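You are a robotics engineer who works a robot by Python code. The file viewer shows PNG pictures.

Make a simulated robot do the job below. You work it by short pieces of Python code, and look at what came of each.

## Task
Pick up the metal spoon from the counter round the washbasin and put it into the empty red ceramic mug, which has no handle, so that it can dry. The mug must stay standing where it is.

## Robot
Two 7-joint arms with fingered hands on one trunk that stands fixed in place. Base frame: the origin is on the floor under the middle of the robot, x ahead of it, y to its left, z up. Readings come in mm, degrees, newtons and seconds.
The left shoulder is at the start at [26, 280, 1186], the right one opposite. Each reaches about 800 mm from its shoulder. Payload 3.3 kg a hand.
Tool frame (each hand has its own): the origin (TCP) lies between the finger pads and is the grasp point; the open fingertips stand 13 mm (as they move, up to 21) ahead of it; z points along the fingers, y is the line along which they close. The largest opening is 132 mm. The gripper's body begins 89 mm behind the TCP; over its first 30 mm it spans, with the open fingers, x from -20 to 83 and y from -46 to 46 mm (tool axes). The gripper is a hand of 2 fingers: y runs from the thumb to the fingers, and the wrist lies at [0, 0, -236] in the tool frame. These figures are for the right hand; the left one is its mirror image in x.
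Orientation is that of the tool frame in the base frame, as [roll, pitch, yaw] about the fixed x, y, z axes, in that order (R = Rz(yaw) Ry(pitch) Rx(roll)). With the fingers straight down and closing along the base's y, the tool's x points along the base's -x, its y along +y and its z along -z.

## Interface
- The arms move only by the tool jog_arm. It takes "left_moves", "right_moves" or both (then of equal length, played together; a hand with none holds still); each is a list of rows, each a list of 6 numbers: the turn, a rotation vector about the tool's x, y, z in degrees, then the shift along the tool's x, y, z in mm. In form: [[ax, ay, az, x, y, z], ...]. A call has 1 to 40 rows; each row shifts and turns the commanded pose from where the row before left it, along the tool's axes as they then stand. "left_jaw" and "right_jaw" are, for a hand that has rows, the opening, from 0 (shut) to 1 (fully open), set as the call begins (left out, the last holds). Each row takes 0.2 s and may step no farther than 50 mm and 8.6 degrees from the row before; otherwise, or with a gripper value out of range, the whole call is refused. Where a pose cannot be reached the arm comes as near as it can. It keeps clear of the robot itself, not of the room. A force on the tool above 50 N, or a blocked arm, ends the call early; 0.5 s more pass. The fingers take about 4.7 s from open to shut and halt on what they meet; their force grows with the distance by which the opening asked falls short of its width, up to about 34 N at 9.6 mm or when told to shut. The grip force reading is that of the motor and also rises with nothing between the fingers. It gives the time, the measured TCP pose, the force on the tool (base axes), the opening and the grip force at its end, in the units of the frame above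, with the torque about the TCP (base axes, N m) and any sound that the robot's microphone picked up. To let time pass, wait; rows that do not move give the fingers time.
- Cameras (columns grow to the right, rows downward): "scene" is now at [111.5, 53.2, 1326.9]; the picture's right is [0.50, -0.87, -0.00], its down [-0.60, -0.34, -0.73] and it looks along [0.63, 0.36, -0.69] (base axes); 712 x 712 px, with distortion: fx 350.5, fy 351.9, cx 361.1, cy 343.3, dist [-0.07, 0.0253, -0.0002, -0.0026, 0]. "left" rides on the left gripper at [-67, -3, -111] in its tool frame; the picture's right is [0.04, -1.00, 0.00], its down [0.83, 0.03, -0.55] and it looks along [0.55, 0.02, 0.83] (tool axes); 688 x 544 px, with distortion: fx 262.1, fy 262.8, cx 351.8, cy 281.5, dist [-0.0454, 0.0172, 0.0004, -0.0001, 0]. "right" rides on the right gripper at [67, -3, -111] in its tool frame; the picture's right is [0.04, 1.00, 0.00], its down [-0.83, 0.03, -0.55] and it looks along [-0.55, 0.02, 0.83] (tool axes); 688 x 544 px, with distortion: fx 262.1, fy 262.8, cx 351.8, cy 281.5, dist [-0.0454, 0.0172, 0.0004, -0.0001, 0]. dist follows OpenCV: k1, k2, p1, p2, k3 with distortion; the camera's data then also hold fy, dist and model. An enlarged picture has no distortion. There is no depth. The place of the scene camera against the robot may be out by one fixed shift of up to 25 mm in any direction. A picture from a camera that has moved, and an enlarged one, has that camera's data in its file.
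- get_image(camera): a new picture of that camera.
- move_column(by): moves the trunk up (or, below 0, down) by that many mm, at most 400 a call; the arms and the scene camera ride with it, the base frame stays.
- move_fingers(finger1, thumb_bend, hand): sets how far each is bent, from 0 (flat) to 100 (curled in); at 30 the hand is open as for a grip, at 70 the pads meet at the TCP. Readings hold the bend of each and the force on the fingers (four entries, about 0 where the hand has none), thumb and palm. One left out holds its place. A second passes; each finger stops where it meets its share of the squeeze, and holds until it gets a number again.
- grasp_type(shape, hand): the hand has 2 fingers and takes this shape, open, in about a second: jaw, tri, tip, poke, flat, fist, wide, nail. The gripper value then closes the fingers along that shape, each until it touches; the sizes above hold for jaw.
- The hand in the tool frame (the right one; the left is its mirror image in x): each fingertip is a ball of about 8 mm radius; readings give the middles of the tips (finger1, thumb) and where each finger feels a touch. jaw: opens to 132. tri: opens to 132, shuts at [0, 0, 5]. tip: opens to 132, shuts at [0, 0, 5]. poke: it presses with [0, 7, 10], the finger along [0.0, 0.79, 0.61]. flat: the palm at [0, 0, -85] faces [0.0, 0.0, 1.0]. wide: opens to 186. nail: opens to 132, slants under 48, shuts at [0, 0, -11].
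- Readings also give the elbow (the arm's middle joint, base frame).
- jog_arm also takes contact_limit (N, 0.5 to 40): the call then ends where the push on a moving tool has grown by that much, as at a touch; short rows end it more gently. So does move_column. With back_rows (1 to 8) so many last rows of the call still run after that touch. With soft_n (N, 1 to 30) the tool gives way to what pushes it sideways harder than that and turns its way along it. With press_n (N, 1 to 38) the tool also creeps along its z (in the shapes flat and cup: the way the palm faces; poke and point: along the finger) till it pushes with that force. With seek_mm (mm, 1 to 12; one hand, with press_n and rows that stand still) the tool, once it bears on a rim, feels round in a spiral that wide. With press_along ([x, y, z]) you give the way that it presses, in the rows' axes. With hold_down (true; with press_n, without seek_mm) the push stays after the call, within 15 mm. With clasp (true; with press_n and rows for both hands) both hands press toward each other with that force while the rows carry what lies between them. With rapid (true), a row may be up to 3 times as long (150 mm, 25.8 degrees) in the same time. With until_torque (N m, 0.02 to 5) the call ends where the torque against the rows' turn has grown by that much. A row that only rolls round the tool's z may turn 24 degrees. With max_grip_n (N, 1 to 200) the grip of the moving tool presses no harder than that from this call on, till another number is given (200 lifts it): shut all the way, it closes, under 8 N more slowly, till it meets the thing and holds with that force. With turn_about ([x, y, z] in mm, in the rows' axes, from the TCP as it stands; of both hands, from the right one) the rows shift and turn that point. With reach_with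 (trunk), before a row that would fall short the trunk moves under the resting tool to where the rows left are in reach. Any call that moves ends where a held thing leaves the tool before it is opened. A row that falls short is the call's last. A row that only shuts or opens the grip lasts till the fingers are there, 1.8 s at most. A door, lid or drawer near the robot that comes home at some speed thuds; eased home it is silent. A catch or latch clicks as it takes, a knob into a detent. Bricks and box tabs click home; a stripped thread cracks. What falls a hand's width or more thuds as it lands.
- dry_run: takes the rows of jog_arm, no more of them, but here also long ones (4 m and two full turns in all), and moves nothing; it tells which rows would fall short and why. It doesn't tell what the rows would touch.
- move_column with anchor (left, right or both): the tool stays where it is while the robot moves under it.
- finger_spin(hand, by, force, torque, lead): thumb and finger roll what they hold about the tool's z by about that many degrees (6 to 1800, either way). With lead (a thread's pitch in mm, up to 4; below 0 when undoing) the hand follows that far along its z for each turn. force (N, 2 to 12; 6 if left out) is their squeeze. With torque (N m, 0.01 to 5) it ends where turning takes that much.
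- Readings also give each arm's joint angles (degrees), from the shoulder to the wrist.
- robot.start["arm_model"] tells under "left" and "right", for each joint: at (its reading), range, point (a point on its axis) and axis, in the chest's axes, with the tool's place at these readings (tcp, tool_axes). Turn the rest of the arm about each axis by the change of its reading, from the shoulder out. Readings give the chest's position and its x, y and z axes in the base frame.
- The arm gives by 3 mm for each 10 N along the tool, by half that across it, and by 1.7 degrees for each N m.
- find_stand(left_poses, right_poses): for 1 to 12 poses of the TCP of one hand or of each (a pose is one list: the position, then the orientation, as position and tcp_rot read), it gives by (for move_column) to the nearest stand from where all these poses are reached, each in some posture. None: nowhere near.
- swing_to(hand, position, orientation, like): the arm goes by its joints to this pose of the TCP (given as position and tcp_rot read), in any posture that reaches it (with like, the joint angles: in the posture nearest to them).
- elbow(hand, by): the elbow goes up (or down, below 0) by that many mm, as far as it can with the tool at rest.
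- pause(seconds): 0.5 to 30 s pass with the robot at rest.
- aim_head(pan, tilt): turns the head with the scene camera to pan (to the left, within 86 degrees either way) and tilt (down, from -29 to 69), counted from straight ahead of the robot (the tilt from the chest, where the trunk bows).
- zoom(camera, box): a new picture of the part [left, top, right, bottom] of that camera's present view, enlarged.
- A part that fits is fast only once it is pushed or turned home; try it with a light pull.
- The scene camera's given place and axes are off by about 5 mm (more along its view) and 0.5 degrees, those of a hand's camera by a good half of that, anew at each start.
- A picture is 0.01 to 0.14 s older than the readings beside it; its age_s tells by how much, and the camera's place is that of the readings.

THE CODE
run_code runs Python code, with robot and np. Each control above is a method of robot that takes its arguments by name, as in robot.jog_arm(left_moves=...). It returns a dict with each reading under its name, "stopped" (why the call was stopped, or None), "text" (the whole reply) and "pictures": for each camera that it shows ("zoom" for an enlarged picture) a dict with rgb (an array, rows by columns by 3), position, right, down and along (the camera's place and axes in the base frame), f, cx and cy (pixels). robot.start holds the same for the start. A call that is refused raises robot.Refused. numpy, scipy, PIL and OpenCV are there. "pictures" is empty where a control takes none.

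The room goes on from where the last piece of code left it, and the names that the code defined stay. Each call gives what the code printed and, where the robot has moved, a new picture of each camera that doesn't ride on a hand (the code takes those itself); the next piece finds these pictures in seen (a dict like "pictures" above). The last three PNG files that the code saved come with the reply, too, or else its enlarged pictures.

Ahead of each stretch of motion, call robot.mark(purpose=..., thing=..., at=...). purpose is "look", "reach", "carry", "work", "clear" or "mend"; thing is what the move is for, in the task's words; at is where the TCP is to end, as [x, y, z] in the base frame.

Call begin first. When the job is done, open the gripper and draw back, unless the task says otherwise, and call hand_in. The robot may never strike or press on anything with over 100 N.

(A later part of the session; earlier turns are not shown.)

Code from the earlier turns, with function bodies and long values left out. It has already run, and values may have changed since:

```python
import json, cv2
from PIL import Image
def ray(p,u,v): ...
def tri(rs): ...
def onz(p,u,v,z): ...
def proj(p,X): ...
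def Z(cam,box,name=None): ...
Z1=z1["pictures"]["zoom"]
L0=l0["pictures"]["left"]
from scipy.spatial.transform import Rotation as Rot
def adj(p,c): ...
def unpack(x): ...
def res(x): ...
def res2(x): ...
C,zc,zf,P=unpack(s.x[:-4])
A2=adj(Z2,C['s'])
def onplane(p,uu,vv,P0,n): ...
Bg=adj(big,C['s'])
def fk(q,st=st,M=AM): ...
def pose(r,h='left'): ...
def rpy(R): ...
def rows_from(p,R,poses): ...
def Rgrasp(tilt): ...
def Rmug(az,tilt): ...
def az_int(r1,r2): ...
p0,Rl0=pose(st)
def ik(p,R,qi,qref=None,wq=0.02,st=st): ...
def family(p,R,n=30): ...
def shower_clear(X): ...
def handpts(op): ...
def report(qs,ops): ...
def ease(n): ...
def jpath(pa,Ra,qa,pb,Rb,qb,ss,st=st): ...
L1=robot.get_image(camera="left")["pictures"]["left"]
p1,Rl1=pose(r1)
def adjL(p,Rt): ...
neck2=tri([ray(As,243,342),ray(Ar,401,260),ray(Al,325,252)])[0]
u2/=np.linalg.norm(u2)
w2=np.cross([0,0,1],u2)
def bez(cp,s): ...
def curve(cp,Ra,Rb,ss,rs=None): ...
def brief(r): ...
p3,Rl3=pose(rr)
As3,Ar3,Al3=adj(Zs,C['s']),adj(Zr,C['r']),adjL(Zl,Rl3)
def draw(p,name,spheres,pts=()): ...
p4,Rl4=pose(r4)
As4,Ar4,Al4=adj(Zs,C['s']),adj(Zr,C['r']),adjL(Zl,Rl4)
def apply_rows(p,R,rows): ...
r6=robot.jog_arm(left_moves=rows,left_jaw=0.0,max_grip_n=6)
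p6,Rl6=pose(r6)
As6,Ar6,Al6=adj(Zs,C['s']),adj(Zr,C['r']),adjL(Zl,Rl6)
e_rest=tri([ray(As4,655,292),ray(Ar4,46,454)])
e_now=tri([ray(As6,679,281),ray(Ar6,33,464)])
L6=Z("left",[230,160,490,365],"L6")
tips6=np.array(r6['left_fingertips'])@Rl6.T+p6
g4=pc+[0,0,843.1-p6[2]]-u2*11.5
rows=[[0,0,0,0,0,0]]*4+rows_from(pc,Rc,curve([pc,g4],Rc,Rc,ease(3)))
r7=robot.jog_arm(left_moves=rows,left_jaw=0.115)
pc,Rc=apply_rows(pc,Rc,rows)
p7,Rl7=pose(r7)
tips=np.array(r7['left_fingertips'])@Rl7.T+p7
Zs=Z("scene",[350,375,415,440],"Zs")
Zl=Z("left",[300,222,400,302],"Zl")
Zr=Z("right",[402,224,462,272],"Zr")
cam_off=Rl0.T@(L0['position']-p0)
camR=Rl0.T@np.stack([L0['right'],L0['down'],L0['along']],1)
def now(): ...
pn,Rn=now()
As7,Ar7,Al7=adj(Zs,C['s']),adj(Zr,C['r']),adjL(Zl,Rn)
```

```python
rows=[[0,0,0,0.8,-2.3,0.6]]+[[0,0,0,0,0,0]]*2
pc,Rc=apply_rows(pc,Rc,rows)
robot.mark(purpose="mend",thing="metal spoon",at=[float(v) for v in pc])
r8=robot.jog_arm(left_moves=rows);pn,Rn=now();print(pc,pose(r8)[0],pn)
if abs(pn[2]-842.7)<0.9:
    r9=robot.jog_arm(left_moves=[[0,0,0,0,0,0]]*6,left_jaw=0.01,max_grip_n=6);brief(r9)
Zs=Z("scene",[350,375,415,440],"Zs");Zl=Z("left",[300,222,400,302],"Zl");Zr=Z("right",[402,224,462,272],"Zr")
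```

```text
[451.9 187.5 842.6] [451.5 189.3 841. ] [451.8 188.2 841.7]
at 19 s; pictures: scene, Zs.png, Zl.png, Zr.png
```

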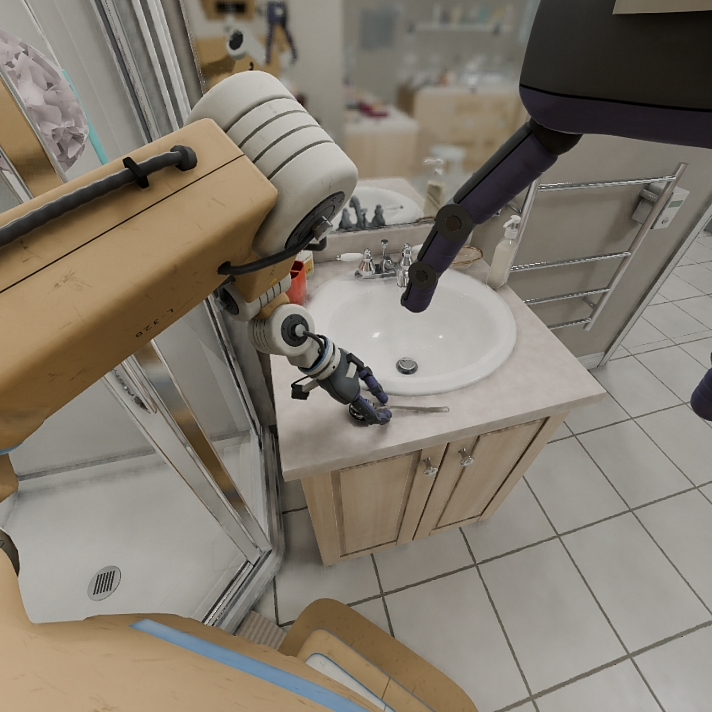

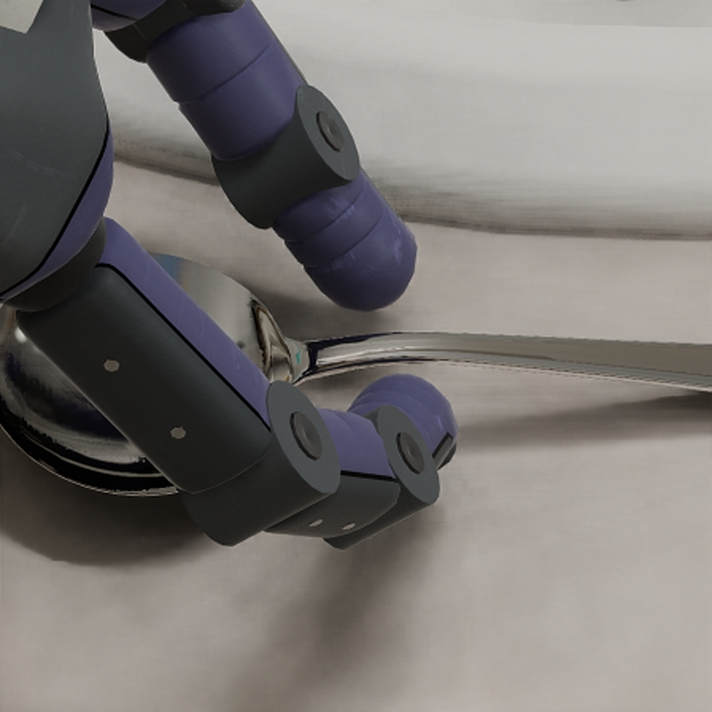

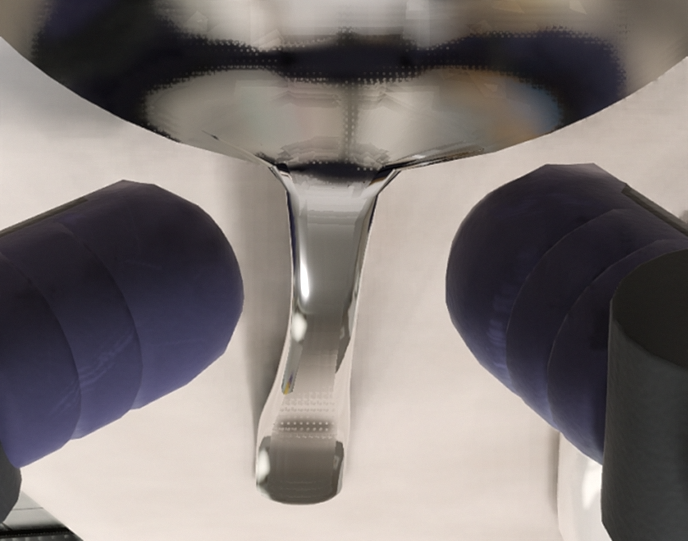

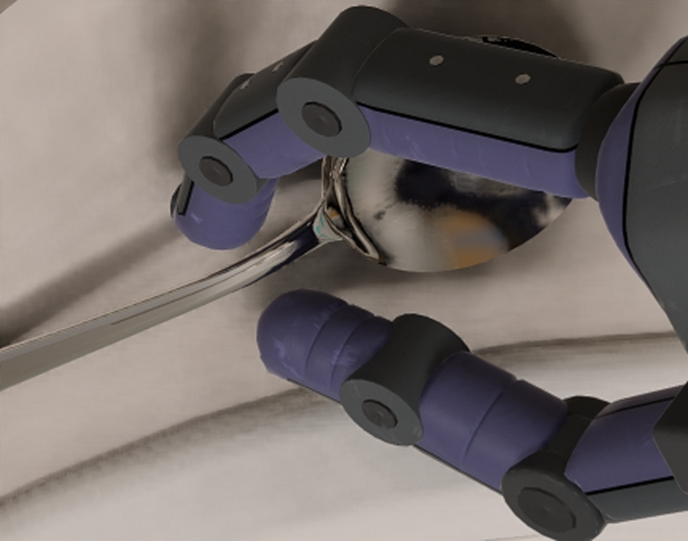

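```python
robot.mark(purpose="reach",thing="metal spoon",at=[float(v) for v in pc])
r9=robot.jog_arm(left_moves=[[0,0,0,0,0,0]]*6,left_jaw=0.01,max_grip_n=6);brief(r9)
Zs=Z("scene",[350,375,415,440],"Zs");Zl=Z("left",[300,222,400,302],"Zl");Zr=Z("right",[402,224,462,272],"Zr")
```

```text
stopped None
clock 21.3
left_position [451.5, 189.1, 840.9]
left_tcp_rot [179.8, -37.6, -52.1]
left_ft_force [0.0, 0.0, 0.2]
left_wrist_torque [-0.02, 0.01, 0.0]
left_gripper_width 0.2
left_finger_force 5.5
left_finger forces [6.5, 0.1, 0.0, 0.1, 6.5, 0.1]
left_fingertips [[0.1, 7.9, 4.8], [-0.3, -8.8, 4.7]]
left_joint angles [109.3, -14.3, 146.6, 105.7, 64.4, -20.8, 39.0]
left_elbow [305.1, 223.8, 1251.2]
chest position [10.5, 1.0, 1185.9]
left_mean force [-0.14, -0.15, 0.08]
left_touch [[0.4, 3.2, 5.1], [-0.6, -2.1, 5.4]]
right_mean force [-0.03, -0.14, 0.09]
at 21 s; pictures: scene, Zs.png, Zl.png, Zr.png
```

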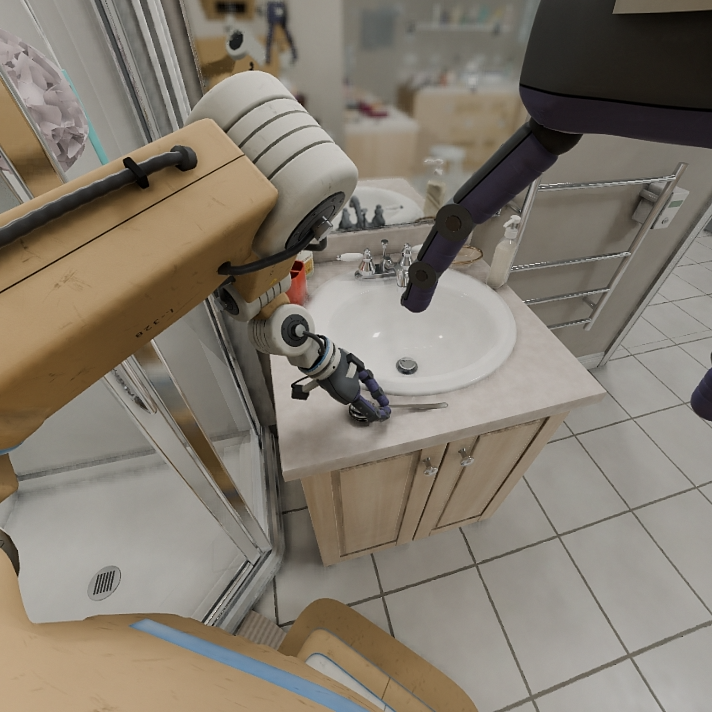

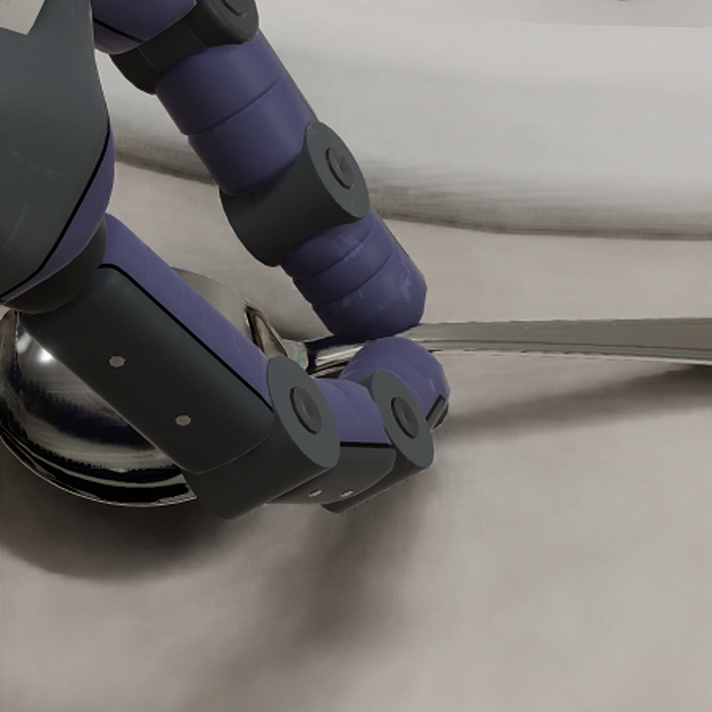

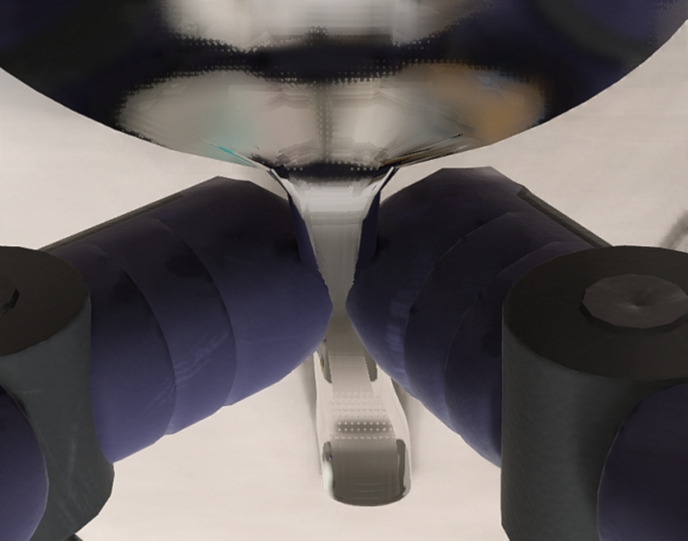

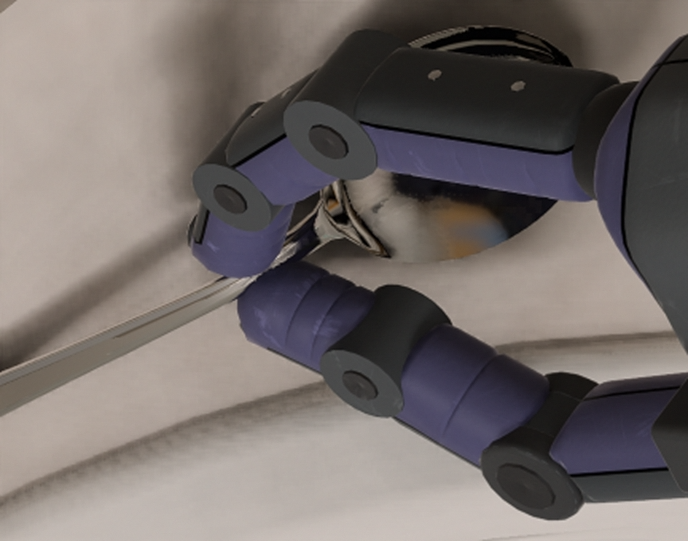

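```python
Zl9=Zl
tgt=pc+[0,0,28]
rows=rows_from(pc,Rc,[(pc+[0,0,h],Rc) for h in (4,12,21,28)])
robot.mark(purpose="carry",thing="metal spoon",at=[float(v) for v in tgt])
r10=robot.jog_arm(left_moves=rows);brief(r10)
pc,Rc=apply_rows(pc,Rc,rows)
Zl=Z("left",[300,222,400,302],"Zl");Zs=Z("scene",[340,345,460,465],"Zs");Zr=Z("right",[372,210,472,290],"Zr")
```

```text
stopped None
clock 22.5
left_position [451.2, 187.8, 870.1]
left_tcp_rot [179.8, -37.6, -52.1]
left_ft_force [-0.5, 0.1, -0.5]
left_wrist_torque [0.0, 0.01, -0.03]
left_gripper_width 0.2
left_finger_force 6.5
left_finger forces [6.5, 0.0, 0.0, 0.0, 6.5, 0.1]
left_fingertips [[0.1, 7.9, 4.8], [-0.3, -8.8, 4.7]]
left_joint angles [114.0, -15.6, 145.4, 108.9, 66.2, -18.3, 39.3]
left_elbow [300.1, 216.3, 1273.9]
chest position [10.4, 0.9, 1185.9]
left_touch [[0.1, 1.7, 5.0], [-0.8, -2.6, 4.6]]
at 22 s; pictures: scene, Zl.png, Zs.png, Zr.png
```

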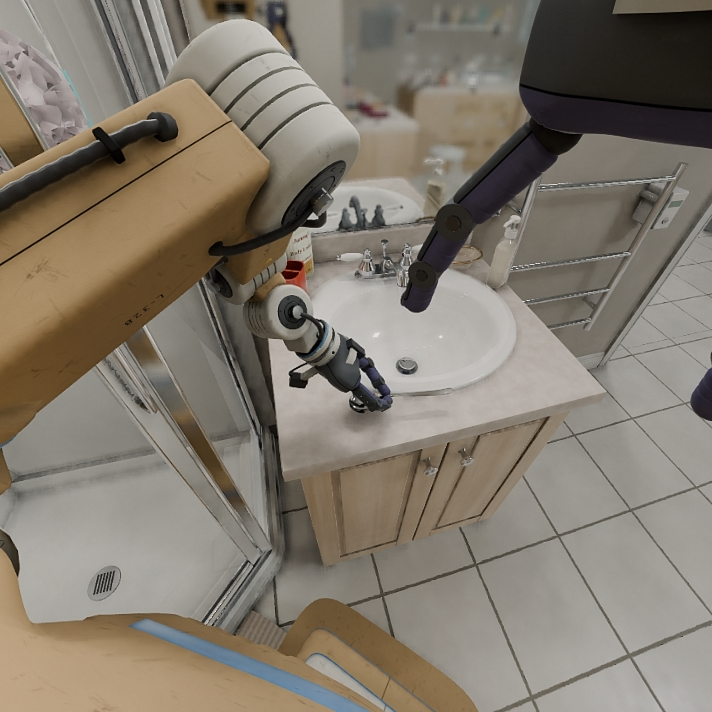

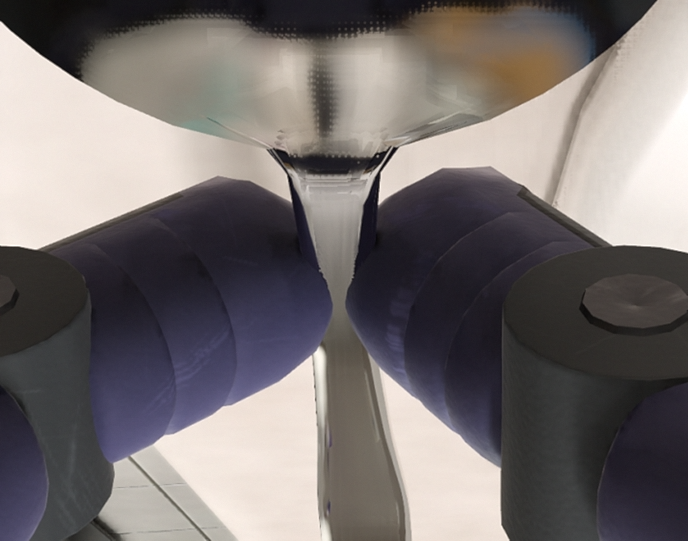

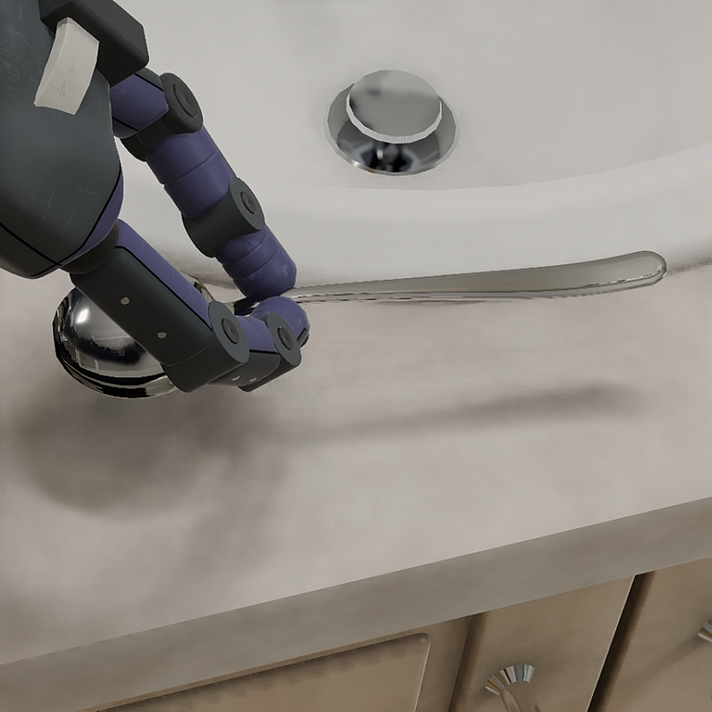

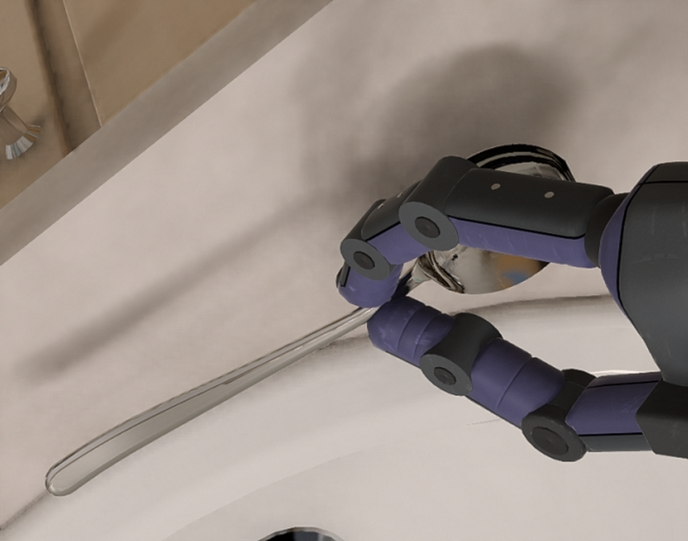

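```python
La=Z("left",[270,190,430,340],"La")
r11=robot.pause(seconds=0.6);brief(r11)
Lb=Z("left",[270,190,430,340],"Lb");Zs2=Z("scene",[340,345,460,465],"Zs")
```

```text
stopped None
clock 23.1
left_position [451.1, 187.7, 869.9]
left_tcp_rot [179.8, -37.6, -52.1]
left_ft_force [0.7, -0.7, -0.9]
left_wrist_torque [-0.02, -0.01, 0.0]
left_gripper_width 0.2
left_finger_force 6.2
left_finger forces [6.5, 0.0, 0.0, 0.0, 6.5, 0.0]
left_fingertips [[0.1, 7.9, 4.8], [-0.3, -8.8, 4.7]]
left_joint angles [114.0, -15.6, 145.4, 108.8, 66.3, -18.3, 39.3]
left_elbow [299.0, 218.5, 1274.2]
chest position [10.4, 1.0, 1185.9]
left_mean force [-0.12, -0.29, -0.38]
left_touch [[-0.3, 3.6, 5.1], [0.3, -2.5, 4.6]]
right_mean force [-0.42, -0.26, 0.11]
at 23 s; pictures: scene, La.png, Lb.png, Zs.png
```

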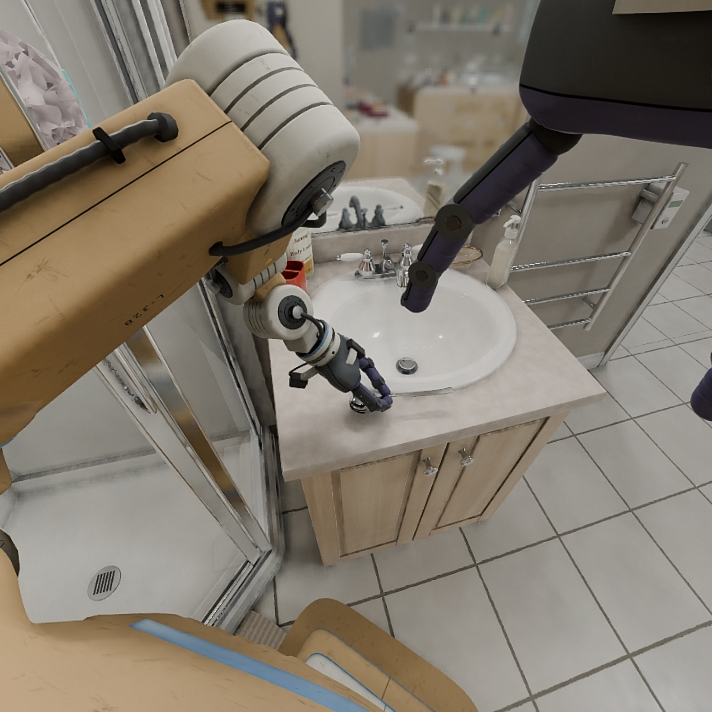

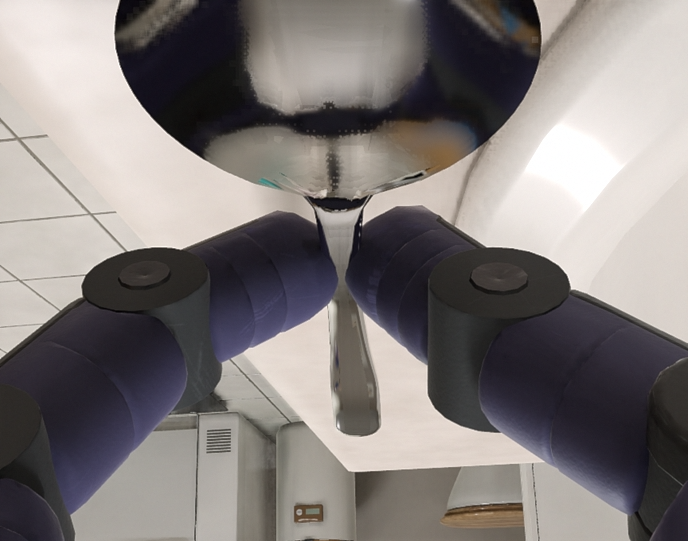

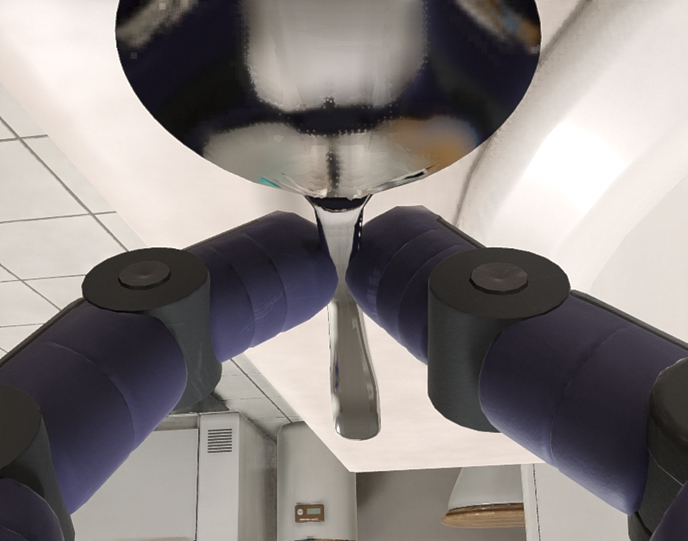

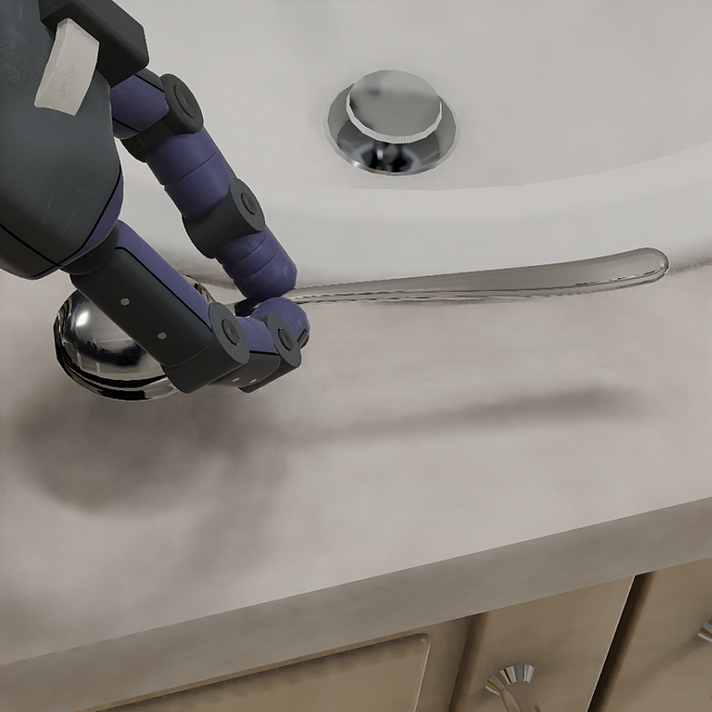

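```python
GP=np.array([0,-0.4,4.8])
def cam_tool(p):
    q=dict(p);q['position']=cam_off.copy();q['right'],q['down'],q['along']=camR.T
    c=C['l'];return adj(q,np.r_[Rl0.T@c[:3],Rl0.T@c[3:]])
def end_tool(p,uu,vv,Lh):
    o,d=ray(cam_tool(p),uu,vv);b=(o-GP)@d;t=-b+np.sqrt(b*b-((o-GP)@(o-GP)-Lh**2));return o+d*t
p11,Rl11=pose(r11)
E=tri([ray(adj(Zs2,C['s']),668,261),ray(adjL(Lb,Rl11),358,436)]);Et=Rl11.T@(E[0]-p11);Lh=np.linalg.norm(Et-GP);print(E,Et,Lh)
for p_,uv in((Zl9,(367,500)),(La,(357,432)),(Lb,(358,436))):
    e_=end_tool(p_,*uv,Lh)-GP;print(e_,np.degrees(np.arctan2(e_[2],e_[0])))
Rm=Rmug(30,34);hov=np.array([590,497,1070.])
qa=np.array(r11['left_joint angles'])
qh,e=ik(hov,Rm,np.array([120,-17,124,91,28,-11,-47.]));print(qh,e)
ss=ease(25)
path=jpath(pc,Rc,qa,hov,Rm,qh,ss)
path=[(np.r_[p_[:2],pc[2]+(hov[2]-pc[2])*(s_+0.25*s_*(1-s_))],R_) for (p_,R_),s_ in zip(path,ss)]
qs=[];q=qa
for (p_,R_),s_ in zip(path,ss):
    q,e=ik(p_,R_,q,qa+(qh-qa)*s_);qs.append(q)
report(qs[::2],[5]*25)
print(np.array([p_+R_@Et for p_,R_ in path[::2]]))
rows=rows_from(pc,Rc,path);A_=np.array(rows);print(np.linalg.norm(A_[:,:3],axis=1).max(),np.linalg.norm(A_[:,3:],axis=1).max())
print(robot.dry_run(left_moves=rows_from(pc,Rc,path+[(hov-[0,0,60],Rm),(hov-[0,0,130],Rm)]))['text'])
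```

```text
(array([524.4,  93.8, 866.3]), [1.2, 1.2]) [92.2 -0.4 75.5] 116.20177800820431
[81.8  1.2 82.5] 45.24432622560072
[90.6  1.5 72.7] 38.72983507879282
[91.3  1.2 71.9] 38.20477868147086
[121.9 -19.  122.9  96.2  27.  -16.2 -48.2] 0.0021608467116101034
[114. -15. 145. 107.  66. -18.  40.] tcp [453. 189. 872.] el [ 298.  218. 1272.] hand 160 wrist [134. 164. 197.]
[115. -16. 144. 108.  65. -17.  37.] tcp [458. 200. 880.] el [ 295.  216. 1280.] hand 156 wrist [133. 162. 195.]
[118. -17. 142. 108.  63. -15.  31.] tcp [469. 220. 896.] el [ 290.  214. 1293.] hand 141 wrist [132. 160. 191.]
[121. -17. 139. 108.  61. -13.  24.] tcp [484. 249. 916.] el [ 283.  211. 1307.] hand 129 wrist [130. 157. 186.]
[124. -18. 136. 107.  58. -11.  14.] tcp [501. 283. 940.] el [ 276.  209. 1319.] hand 120 wrist [128. 154. 182.]
[126. -18. 133. 105.  54. -10.   4.] tcp [520. 321. 965.] el [ 271.  208. 1328.] hand 113 wrist [127. 151. 176.]
[126. -19. 131. 103.  50.  -9.  -7.] tcp [538. 360. 989.] el [ 268.  208. 1332.] hand 109 wrist [127. 148. 170.]
[126. -19. 128. 101.  45.  -9. -18.] tcp [ 555.  397. 1011.] el [ 268.  208. 1333.] hand 108 wrist [127. 144. 164.]
[125. -19. 126.  99.  40. -11. -28.] tcp [ 569.  431. 1031.] el [ 270.  208. 1330.] hand 109 wrist [128. 140. 158.]
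[124. -19. 125.  97.  35. -13. -37.] tcp [ 579.  459. 1047.] el [ 272.  208. 1326.] hand 113 wrist [129. 137. 152.]
[123. -19. 124.  97.  31. -14. -43.] tcp [ 585.  479. 1060.] el [ 275.  208. 1321.] hand 113 wrist [131. 135. 148.]
[122. -19. 123.  96.  28. -16. -47.] tcp [ 589.  492. 1067.] el [ 277.  207. 1317.] hand 107 wrist [132. 133. 145.]
[122. -19. 123.  96.  27. -16. -48.] tcp [ 590.  497. 1070.] el [ 278.  207. 1315.] hand 105 wrist [133. 132. 144.]
[[525.5  94.7 867.9]
 [527.5 103.  873.9]
 [531.2 119.3 883.4]
 [536.5 144.1 893.4]
 [543.5 178.  901.7]
 [552.2 221.  907.7]
 [562.2 271.5 912.2]
 [572.8 326.3 917.1]
 [582.6 380.6 923.8]
 [590.5 429.4 932.3]
 [595.8 468.1 941.3]
 [598.8 493.3 948.5]
 [599.7 502.2 951.3]]
7.768448438578135 24.908878561944743
every row is in reach
left fingertips at the last pose, as now bent (base frame): [[590.0, 506.0, 936.0], [599.0, 491.0, 936.0]]
at 23 s; pictures: scene
```

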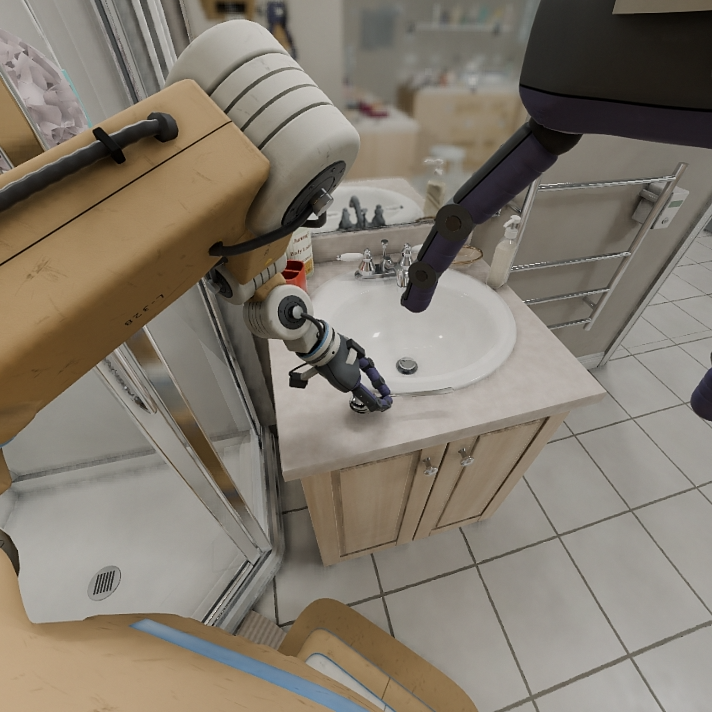

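```python
robot.mark(purpose="carry",thing="metal spoon",at=[float(v) for v in hov])
r12=robot.jog_arm(left_moves=rows);brief(r12)
pc,Rc=apply_rows(pc,Rc,rows)
L12=robot.get_image(camera="left")["pictures"]["left"];Image.fromarray(L12['rgb']).save("L12.png")
Lc=Z("left",[270,230,430,380],"Lc")
R12=Z("right",[490,240,688,420],"R12")
```

```text
stopped None
clock 28.4
left_position [591.2, 496.5, 1067.8]
left_tcp_rot [179.7, 55.9, -150.2]
left_ft_force [0.5, -0.2, -0.4]
left_wrist_torque [0.02, -0.02, 0.01]
left_gripper_width 0.2
left_finger_force 6.2
left_finger forces [6.5, 0.0, 0.1, 0.0, 6.5, 0.0]
left_fingertips [[-0.3, 9.2, 4.8], [0.3, -8.7, 5.2]]
left_joint angles [124.7, -18.1, 127.1, 97.5, 24.0, -15.7, -50.7]
left_elbow [273.8, 209.6, 1325.0]
chest position [10.6, 1.3, 1186.3]
left_touch [[-0.6, 3.2, 4.3], [0.2, -2.4, 5.6]]
at 28 s; pictures: scene, L12.png, Lc.png, R12.png
```

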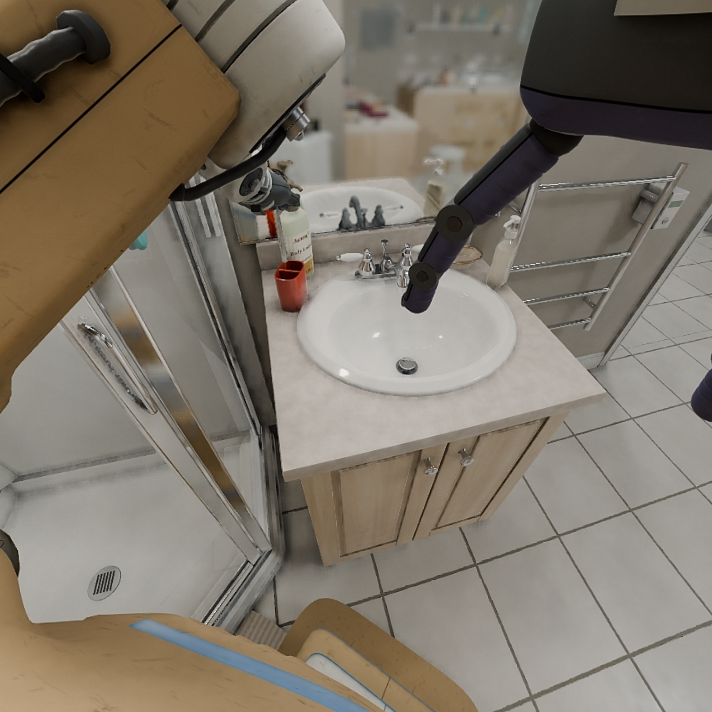

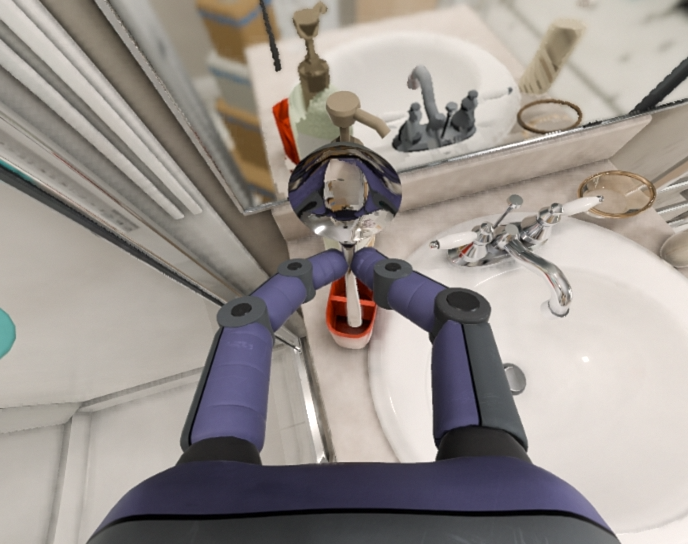

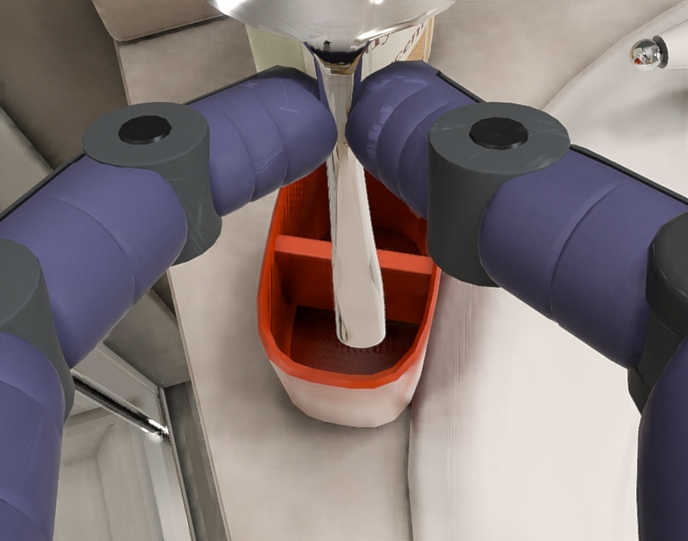

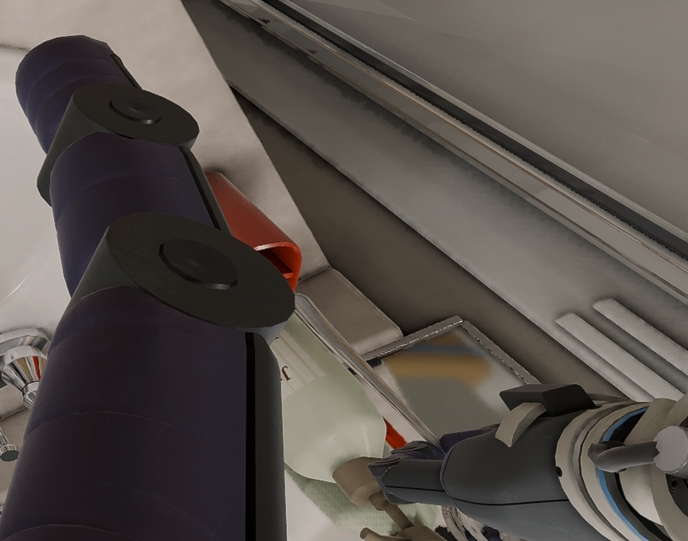

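```python
Sc=Z("scene",[230,195,350,315],"Sc")
p12,Rl12=pose(r12);pn,Rn=now();print(pn,p12,pc)
ALc=adjL(Lc,Rn)
e_=end_tool(Lc,361,345,Lh);print('end tool',e_,np.degrees(np.arctan2((e_-GP)[2],(e_-GP)[0])),'world',pn+Rn@e_,'grip',pn+Rn@GP)
print('div left',tri([ray(ALc,274,251),ray(A2,296,390)]),'div right',tri([ray(ALc,432,274),ray(A2,418,406)]))
print('tap ball',tri([ray(ALc,646,54),ray(A2,647,318)]),'bl',tri([ray(ALc,116,41),ray(A2,194,391)]))
```

```text
[ 591.1  496.7 1068.2] [ 591.2  496.5 1067.8] [ 590.  497. 1070.]
end tool [99.5  0.5 64.9] 31.14343360231698 world [588.7 496.3 949.5] grip [ 594.7  498.4 1065.5]
div left (array([610.6, 538. , 909. ]), [1.6, 1.6]) div right (array([626.6, 492. , 908.4]), [0.9, 0.9])
tap ball (array([736.8, 462.2, 898.3]), [2.2, 2.2]) bl (array([681.5, 670.9, 826.9]), [1.5, 1.5])
at 28 s; pictures: Sc.png
```

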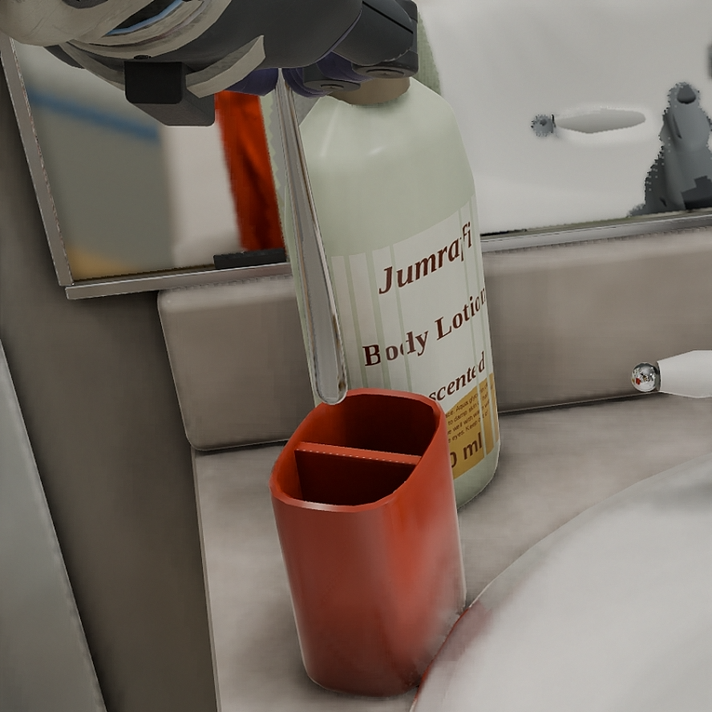

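```python
ASc=adj(Sc,C['s'])
print('end',tri([ray(ALc,361,345),ray(ASc,333,404)]))
print('div',tri([ray(ALc,274,251),ray(ASc,295,449)]),tri([ray(ALc,432,274),ray(ASc,417,465)]))
hd=np.array([np.cos(np.radians(19.5)),np.sin(np.radians(19.5)),0]);lt=np.cross([0,0,1],hd);O=np.array([618.6,515,0])
loc=lambda X:(round(float((X-O)@hd)),round(float((X-O)@lt)))
for zr_ in (910,915,920):
    print(zr_,'L outer',[loc(onz(ALc,*uv,zr_)) for uv in [(258,305),(270,360),(300,380),(345,388),(385,386),(420,360),(438,290)]])
    print(zr_,'S outer',[loc(onz(ASc,*uv,zr_)) for uv in [(271,484),(275,498),(290,505),(340,512),(380,506),(398,495)]])
print('inner',[loc(onz(ALc,*uv,915)) for uv in [(271,300),(278,347),(305,367),(345,375),(385,372),(412,350),(428,295)]])
for zb in (822,828,834): print('floor/divider corner',zb,loc(onz(ALc,297,305,zb)),loc(onz(ALc,418,323,zb)))
print('end',loc(pn+Rn@e_),'grip',loc(pn+Rn@GP))
print('pump',tri([ray(adjL(L12,Rn),343,103),ray(Bg,283,228)]),tri([ray(adjL(L12,Rn),386,132),ray(Bg,307,243)]))
```

```text
end (array([589.1, 494.7, 953.2]), [1.6, 1.6])
div (array([610.5, 537.9, 909.3]), [1.6, 1.6]) (array([626.6, 491.9, 908.6]), [1.0, 1.0])
910 L outer [(-18, 27), (-34, 20), (-39, 11), (-39, -3), (-37, -14), (-28, -23), (-6, -26)]
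910 S outer [(-25, 23), (-33, 18), (-36, 11), (-37, -8), (-30, -21), (-22, -25)]
915 L outer [(-20, 26), (-35, 20), (-40, 10), (-40, -3), (-38, -14), (-29, -23), (-7, -26)]
915 S outer [(-32, 19), (-40, 15), (-43, 8), (-44, -11), (-37, -24), (-29, -28)]
920 L outer [(-21, 25), (-36, 19), (-41, 10), (-41, -3), (-39, -14), (-30, -23), (-9, -26)]
920 S outer [(-39, 16), (-47, 11), (-50, 4), (-51, -14), (-44, -27), (-36, -31)]
inner [(-18, 23), (-31, 18), (-36, 9), (-36, -3), (-34, -14), (-26, -21), (-9, -23)]
floor/divider corner 822 (5, 27) (5, -22)
floor/divider corner 828 (4, 26) (4, -22)
floor/divider corner 834 (2, 25) (2, -22)
end (-34, -8) grip (-28, -8)
pump (array([ 704.3,  563.2, 1066.3]), [1.7, 1.7]) (array([ 705.5,  529.1, 1054.5]), [1.9, 1.9])
at 28 s; pictures: none, as the robot has not moved
```

```python
def tcp_for(a,b,z,R): return O+hd*a+lt*b+[0,0,z]-R@GP
Rm2=Rmug(26,37)
t1_=tcp_for(-12,0,1062,Rc);t2_=tcp_for(-12,0,1050,Rc);t3_=tcp_for(-7,0,976,Rm2)
ss=ease(14)
path=curve([pc,t1_,t1_-[0,0,4],t2_,t3_],Rc,Rm2,ss,ss**2)
for p_,R_ in path: X=p_+R_@e_;print(loc(X),round(X[2]),end=' | ')
rows=rows_from(pc,Rc,path)
d=robot.dry_run(left_moves=rows);print(d['text'])
if 'every row is in reach' in d['text']:
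    robot.mark(purpose="carry",thing="metal spoon",at=[float(v) for v in t3_])
    r13=robot.jog_arm(left_moves=rows);brief(r13)
    pc,Rc=apply_rows(pc,Rc,rows)
    Ld=Z("left",[260,230,440,380],"Ld");Sd=Z("scene",[230,205,350,325],"Sd")
    pn,Rn=now();print(pn,pc)
```

```text
(-34, -7) 951 | (-31, -6) 950 | (-28, -4) 949 | (-25, -3) 947 | (-23, -2) 945 | (-21, -1) 941 | (-20, -1) 936 | (-20, -1) 929 | (-20, 0) 918 | (-20, 0) 905 | (-20, 0) 890 | (-19, 0) 876 | (-19, 0) 865 | (-19, 0) 860 | every row is in reach
left fingertips at the last pose, as now bent (base frame): [[609.0, 521.0, 974.0], [616.0, 506.0, 974.0]]
stopped None
clock 31.6
left_position [609.9, 511.3, 975.6]
left_tcp_rot [-179.9, 52.7, -153.9]
left_ft_force [0.9, -0.1, -1.7]
left_wrist_torque [-0.02, 0.02, 0.0]
left_gripper_width 0.2
left_finger_force 5.8
left_finger forces [6.6, 0.0, 0.1, 0.0, 6.5, 0.1]
left_fingertips [[-0.3, 9.2, 4.8], [0.3, -8.7, 5.2]]
left_joint angles [112.6, -9.9, 129.4, 87.8, 23.0, -20.7, -51.8]
left_elbow [303.3, 252.7, 1277.7]
chest position [10.7, 1.7, 1185.1]
left_touch [[-0.4, 2.8, 5.1], [0.4, -2.4, 4.8]]
[608.9 511.  976.4] [608.4 511.3 978.9]
at 32 s; pictures: scene, Ld.png, Sd.png
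```

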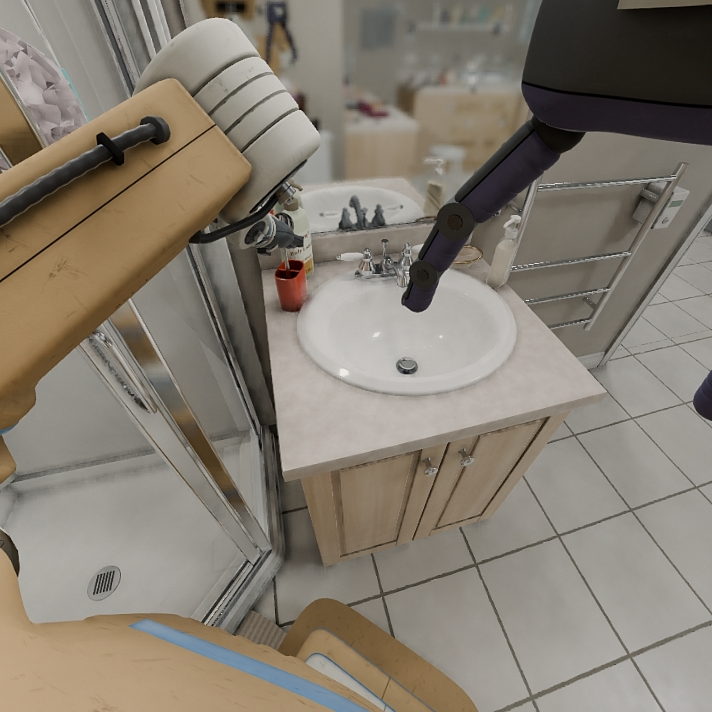

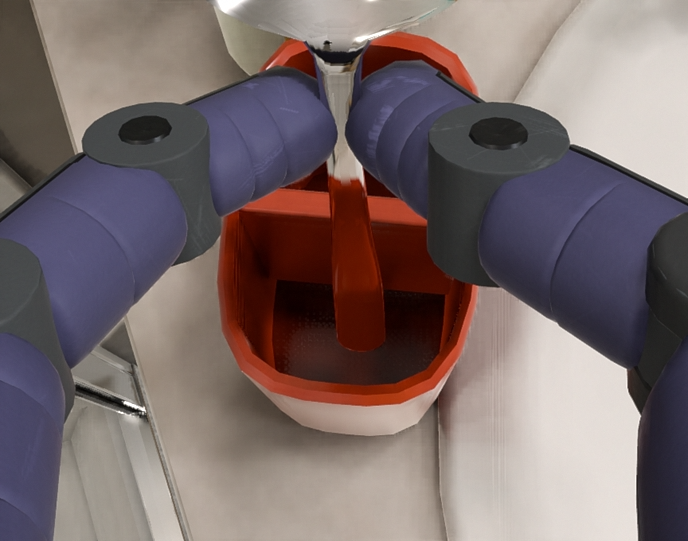

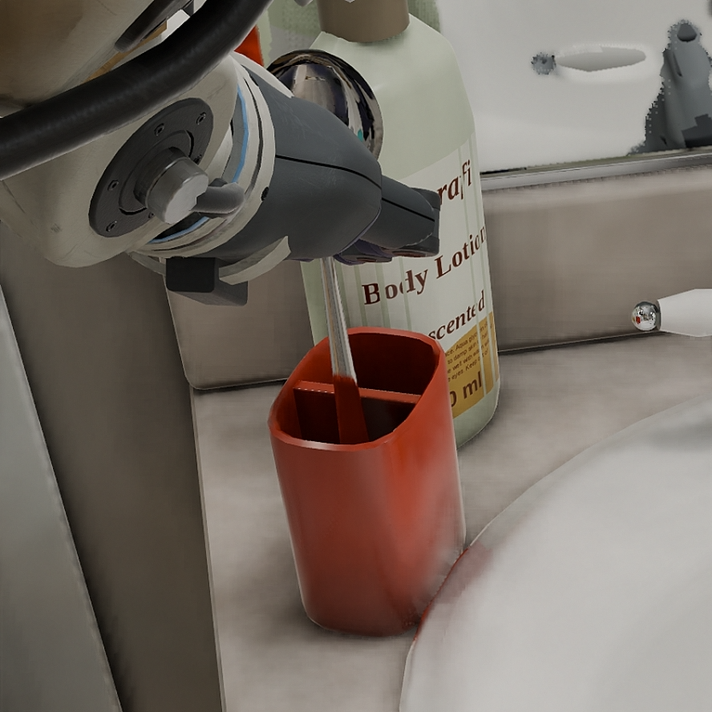

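```python
ALd=adjL(Ld,Rn)
e_=end_tool(Ld,361,348,Lh);X=pn+Rn@e_;print('end',np.degrees(np.arctan2((e_-GP)[2],(e_-GP)[0])),loc(X),X[2],'grip',loc(pn+Rn@GP),(pn+Rn@GP)[2])
for a_,b_ in (((297,305),(277,279)),((418,323),(444,294)),((274,251),(241,210))):
    X=tri([ray(ALc,*a_),ray(ALd,*b_)]);print(X,loc(X[0]))
for zb in (822,828,834,840):
    print(zb,np.linalg.norm(onz(ALc,297,305,zb)-onz(ALc,418,323,zb)),np.linalg.norm(onz(ALd,277,279,zb)-onz(ALd,444,294,zb)),loc(onz(ALd,360,287,zb)),loc(onz(ALc,358,314,zb)))
print('div top',loc(onz(ALd,330,218,909)),'near inner',loc(onz(ALd,350,384,913)),'base outer',loc(onz(ALd,350,435,822)))
```

```text
end 30.74900791916316 (-20, -1) 858.085713585811 grip (-7, 0) 973.4946204414616
(array([605. , 531.8, 872.1]), [0.0, 0.0]) (-7, 20)
(array([620.7, 493.1, 862.7]), [0.3, 0.3]) (-5, -21)
(array([615.8, 546.1, 880.5]), [0.5, 0.5]) (8, 30)
822 48.5719110948512 50.166316504431556 (4, 2) (5, 2)
828 47.77230319482906 49.07395558853391 (2, 1) (4, 2)
834 46.972695294807096 47.98159467263635 (1, 1) (2, 2)
840 46.17308739478509 46.889233756738754 (0, 1) (1, 1)
div top (-2, 6) near inner (-36, -1) base outer (-39, 1)
at 32 s; pictures: none, as the robot has not moved
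```

```python
Rm3=Rmug(25,41)
t4_=tcp_for(-1,0,976-35,Rm3)
dz=np.array([3,7,11,15,18,20.5,23,25,27,29,31,33,35]);ss=dz/35
path=curve([pc,t4_],Rc,Rm3,ss)
rows=rows_from(pc,Rc,path)
d=robot.dry_run(left_moves=rows);print(d['text'])
if 'every row is in reach' in d['text']:
    robot.mark(purpose="carry",thing="metal spoon",at=[float(v) for v in t4_])
    r14=robot.jog_arm(left_moves=rows,contact_limit=1.8);brief(r14)
    Le=Z("left",[260,230,440,380],"Le");Se=Z("scene",[230,205,350,325],"Se")
    pn,Rn=now();print(pn,t4_)
```

```text
every row is in reach
left fingertips at the last pose, as now bent (base frame): [[614.0, 523.0, 939.0], [621.0, 508.0, 939.0]]
stopped None
clock 34.5
left_position [615.8, 514.2, 941.6]
left_tcp_rot [179.8, 48.8, -154.9]
left_ft_force [-0.2, -0.2, 0.2]
left_wrist_torque [0.02, 0.01, 0.03]
left_gripper_width 0.2
left_finger_force 6.1
left_finger forces [6.5, 0.0, 0.1, 0.0, 6.4, 0.1]
left_fingertips [[-0.3, 9.2, 4.8], [0.3, -8.7, 5.2]]
left_joint angles [106.9, -7.4, 127.0, 80.3, 26.1, -17.6, -49.7]
left_elbow [311.8, 266.1, 1246.9]
chest position [10.2, 1.8, 1185.4]
left_touch [[0.1, 3.3, 4.9], [0.0, -2.9, 5.0]]
[614.9 514.2 941.8] [614.2 513.5 944.1]
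at 35 s; pictures: scene, Le.png, Se.png
```

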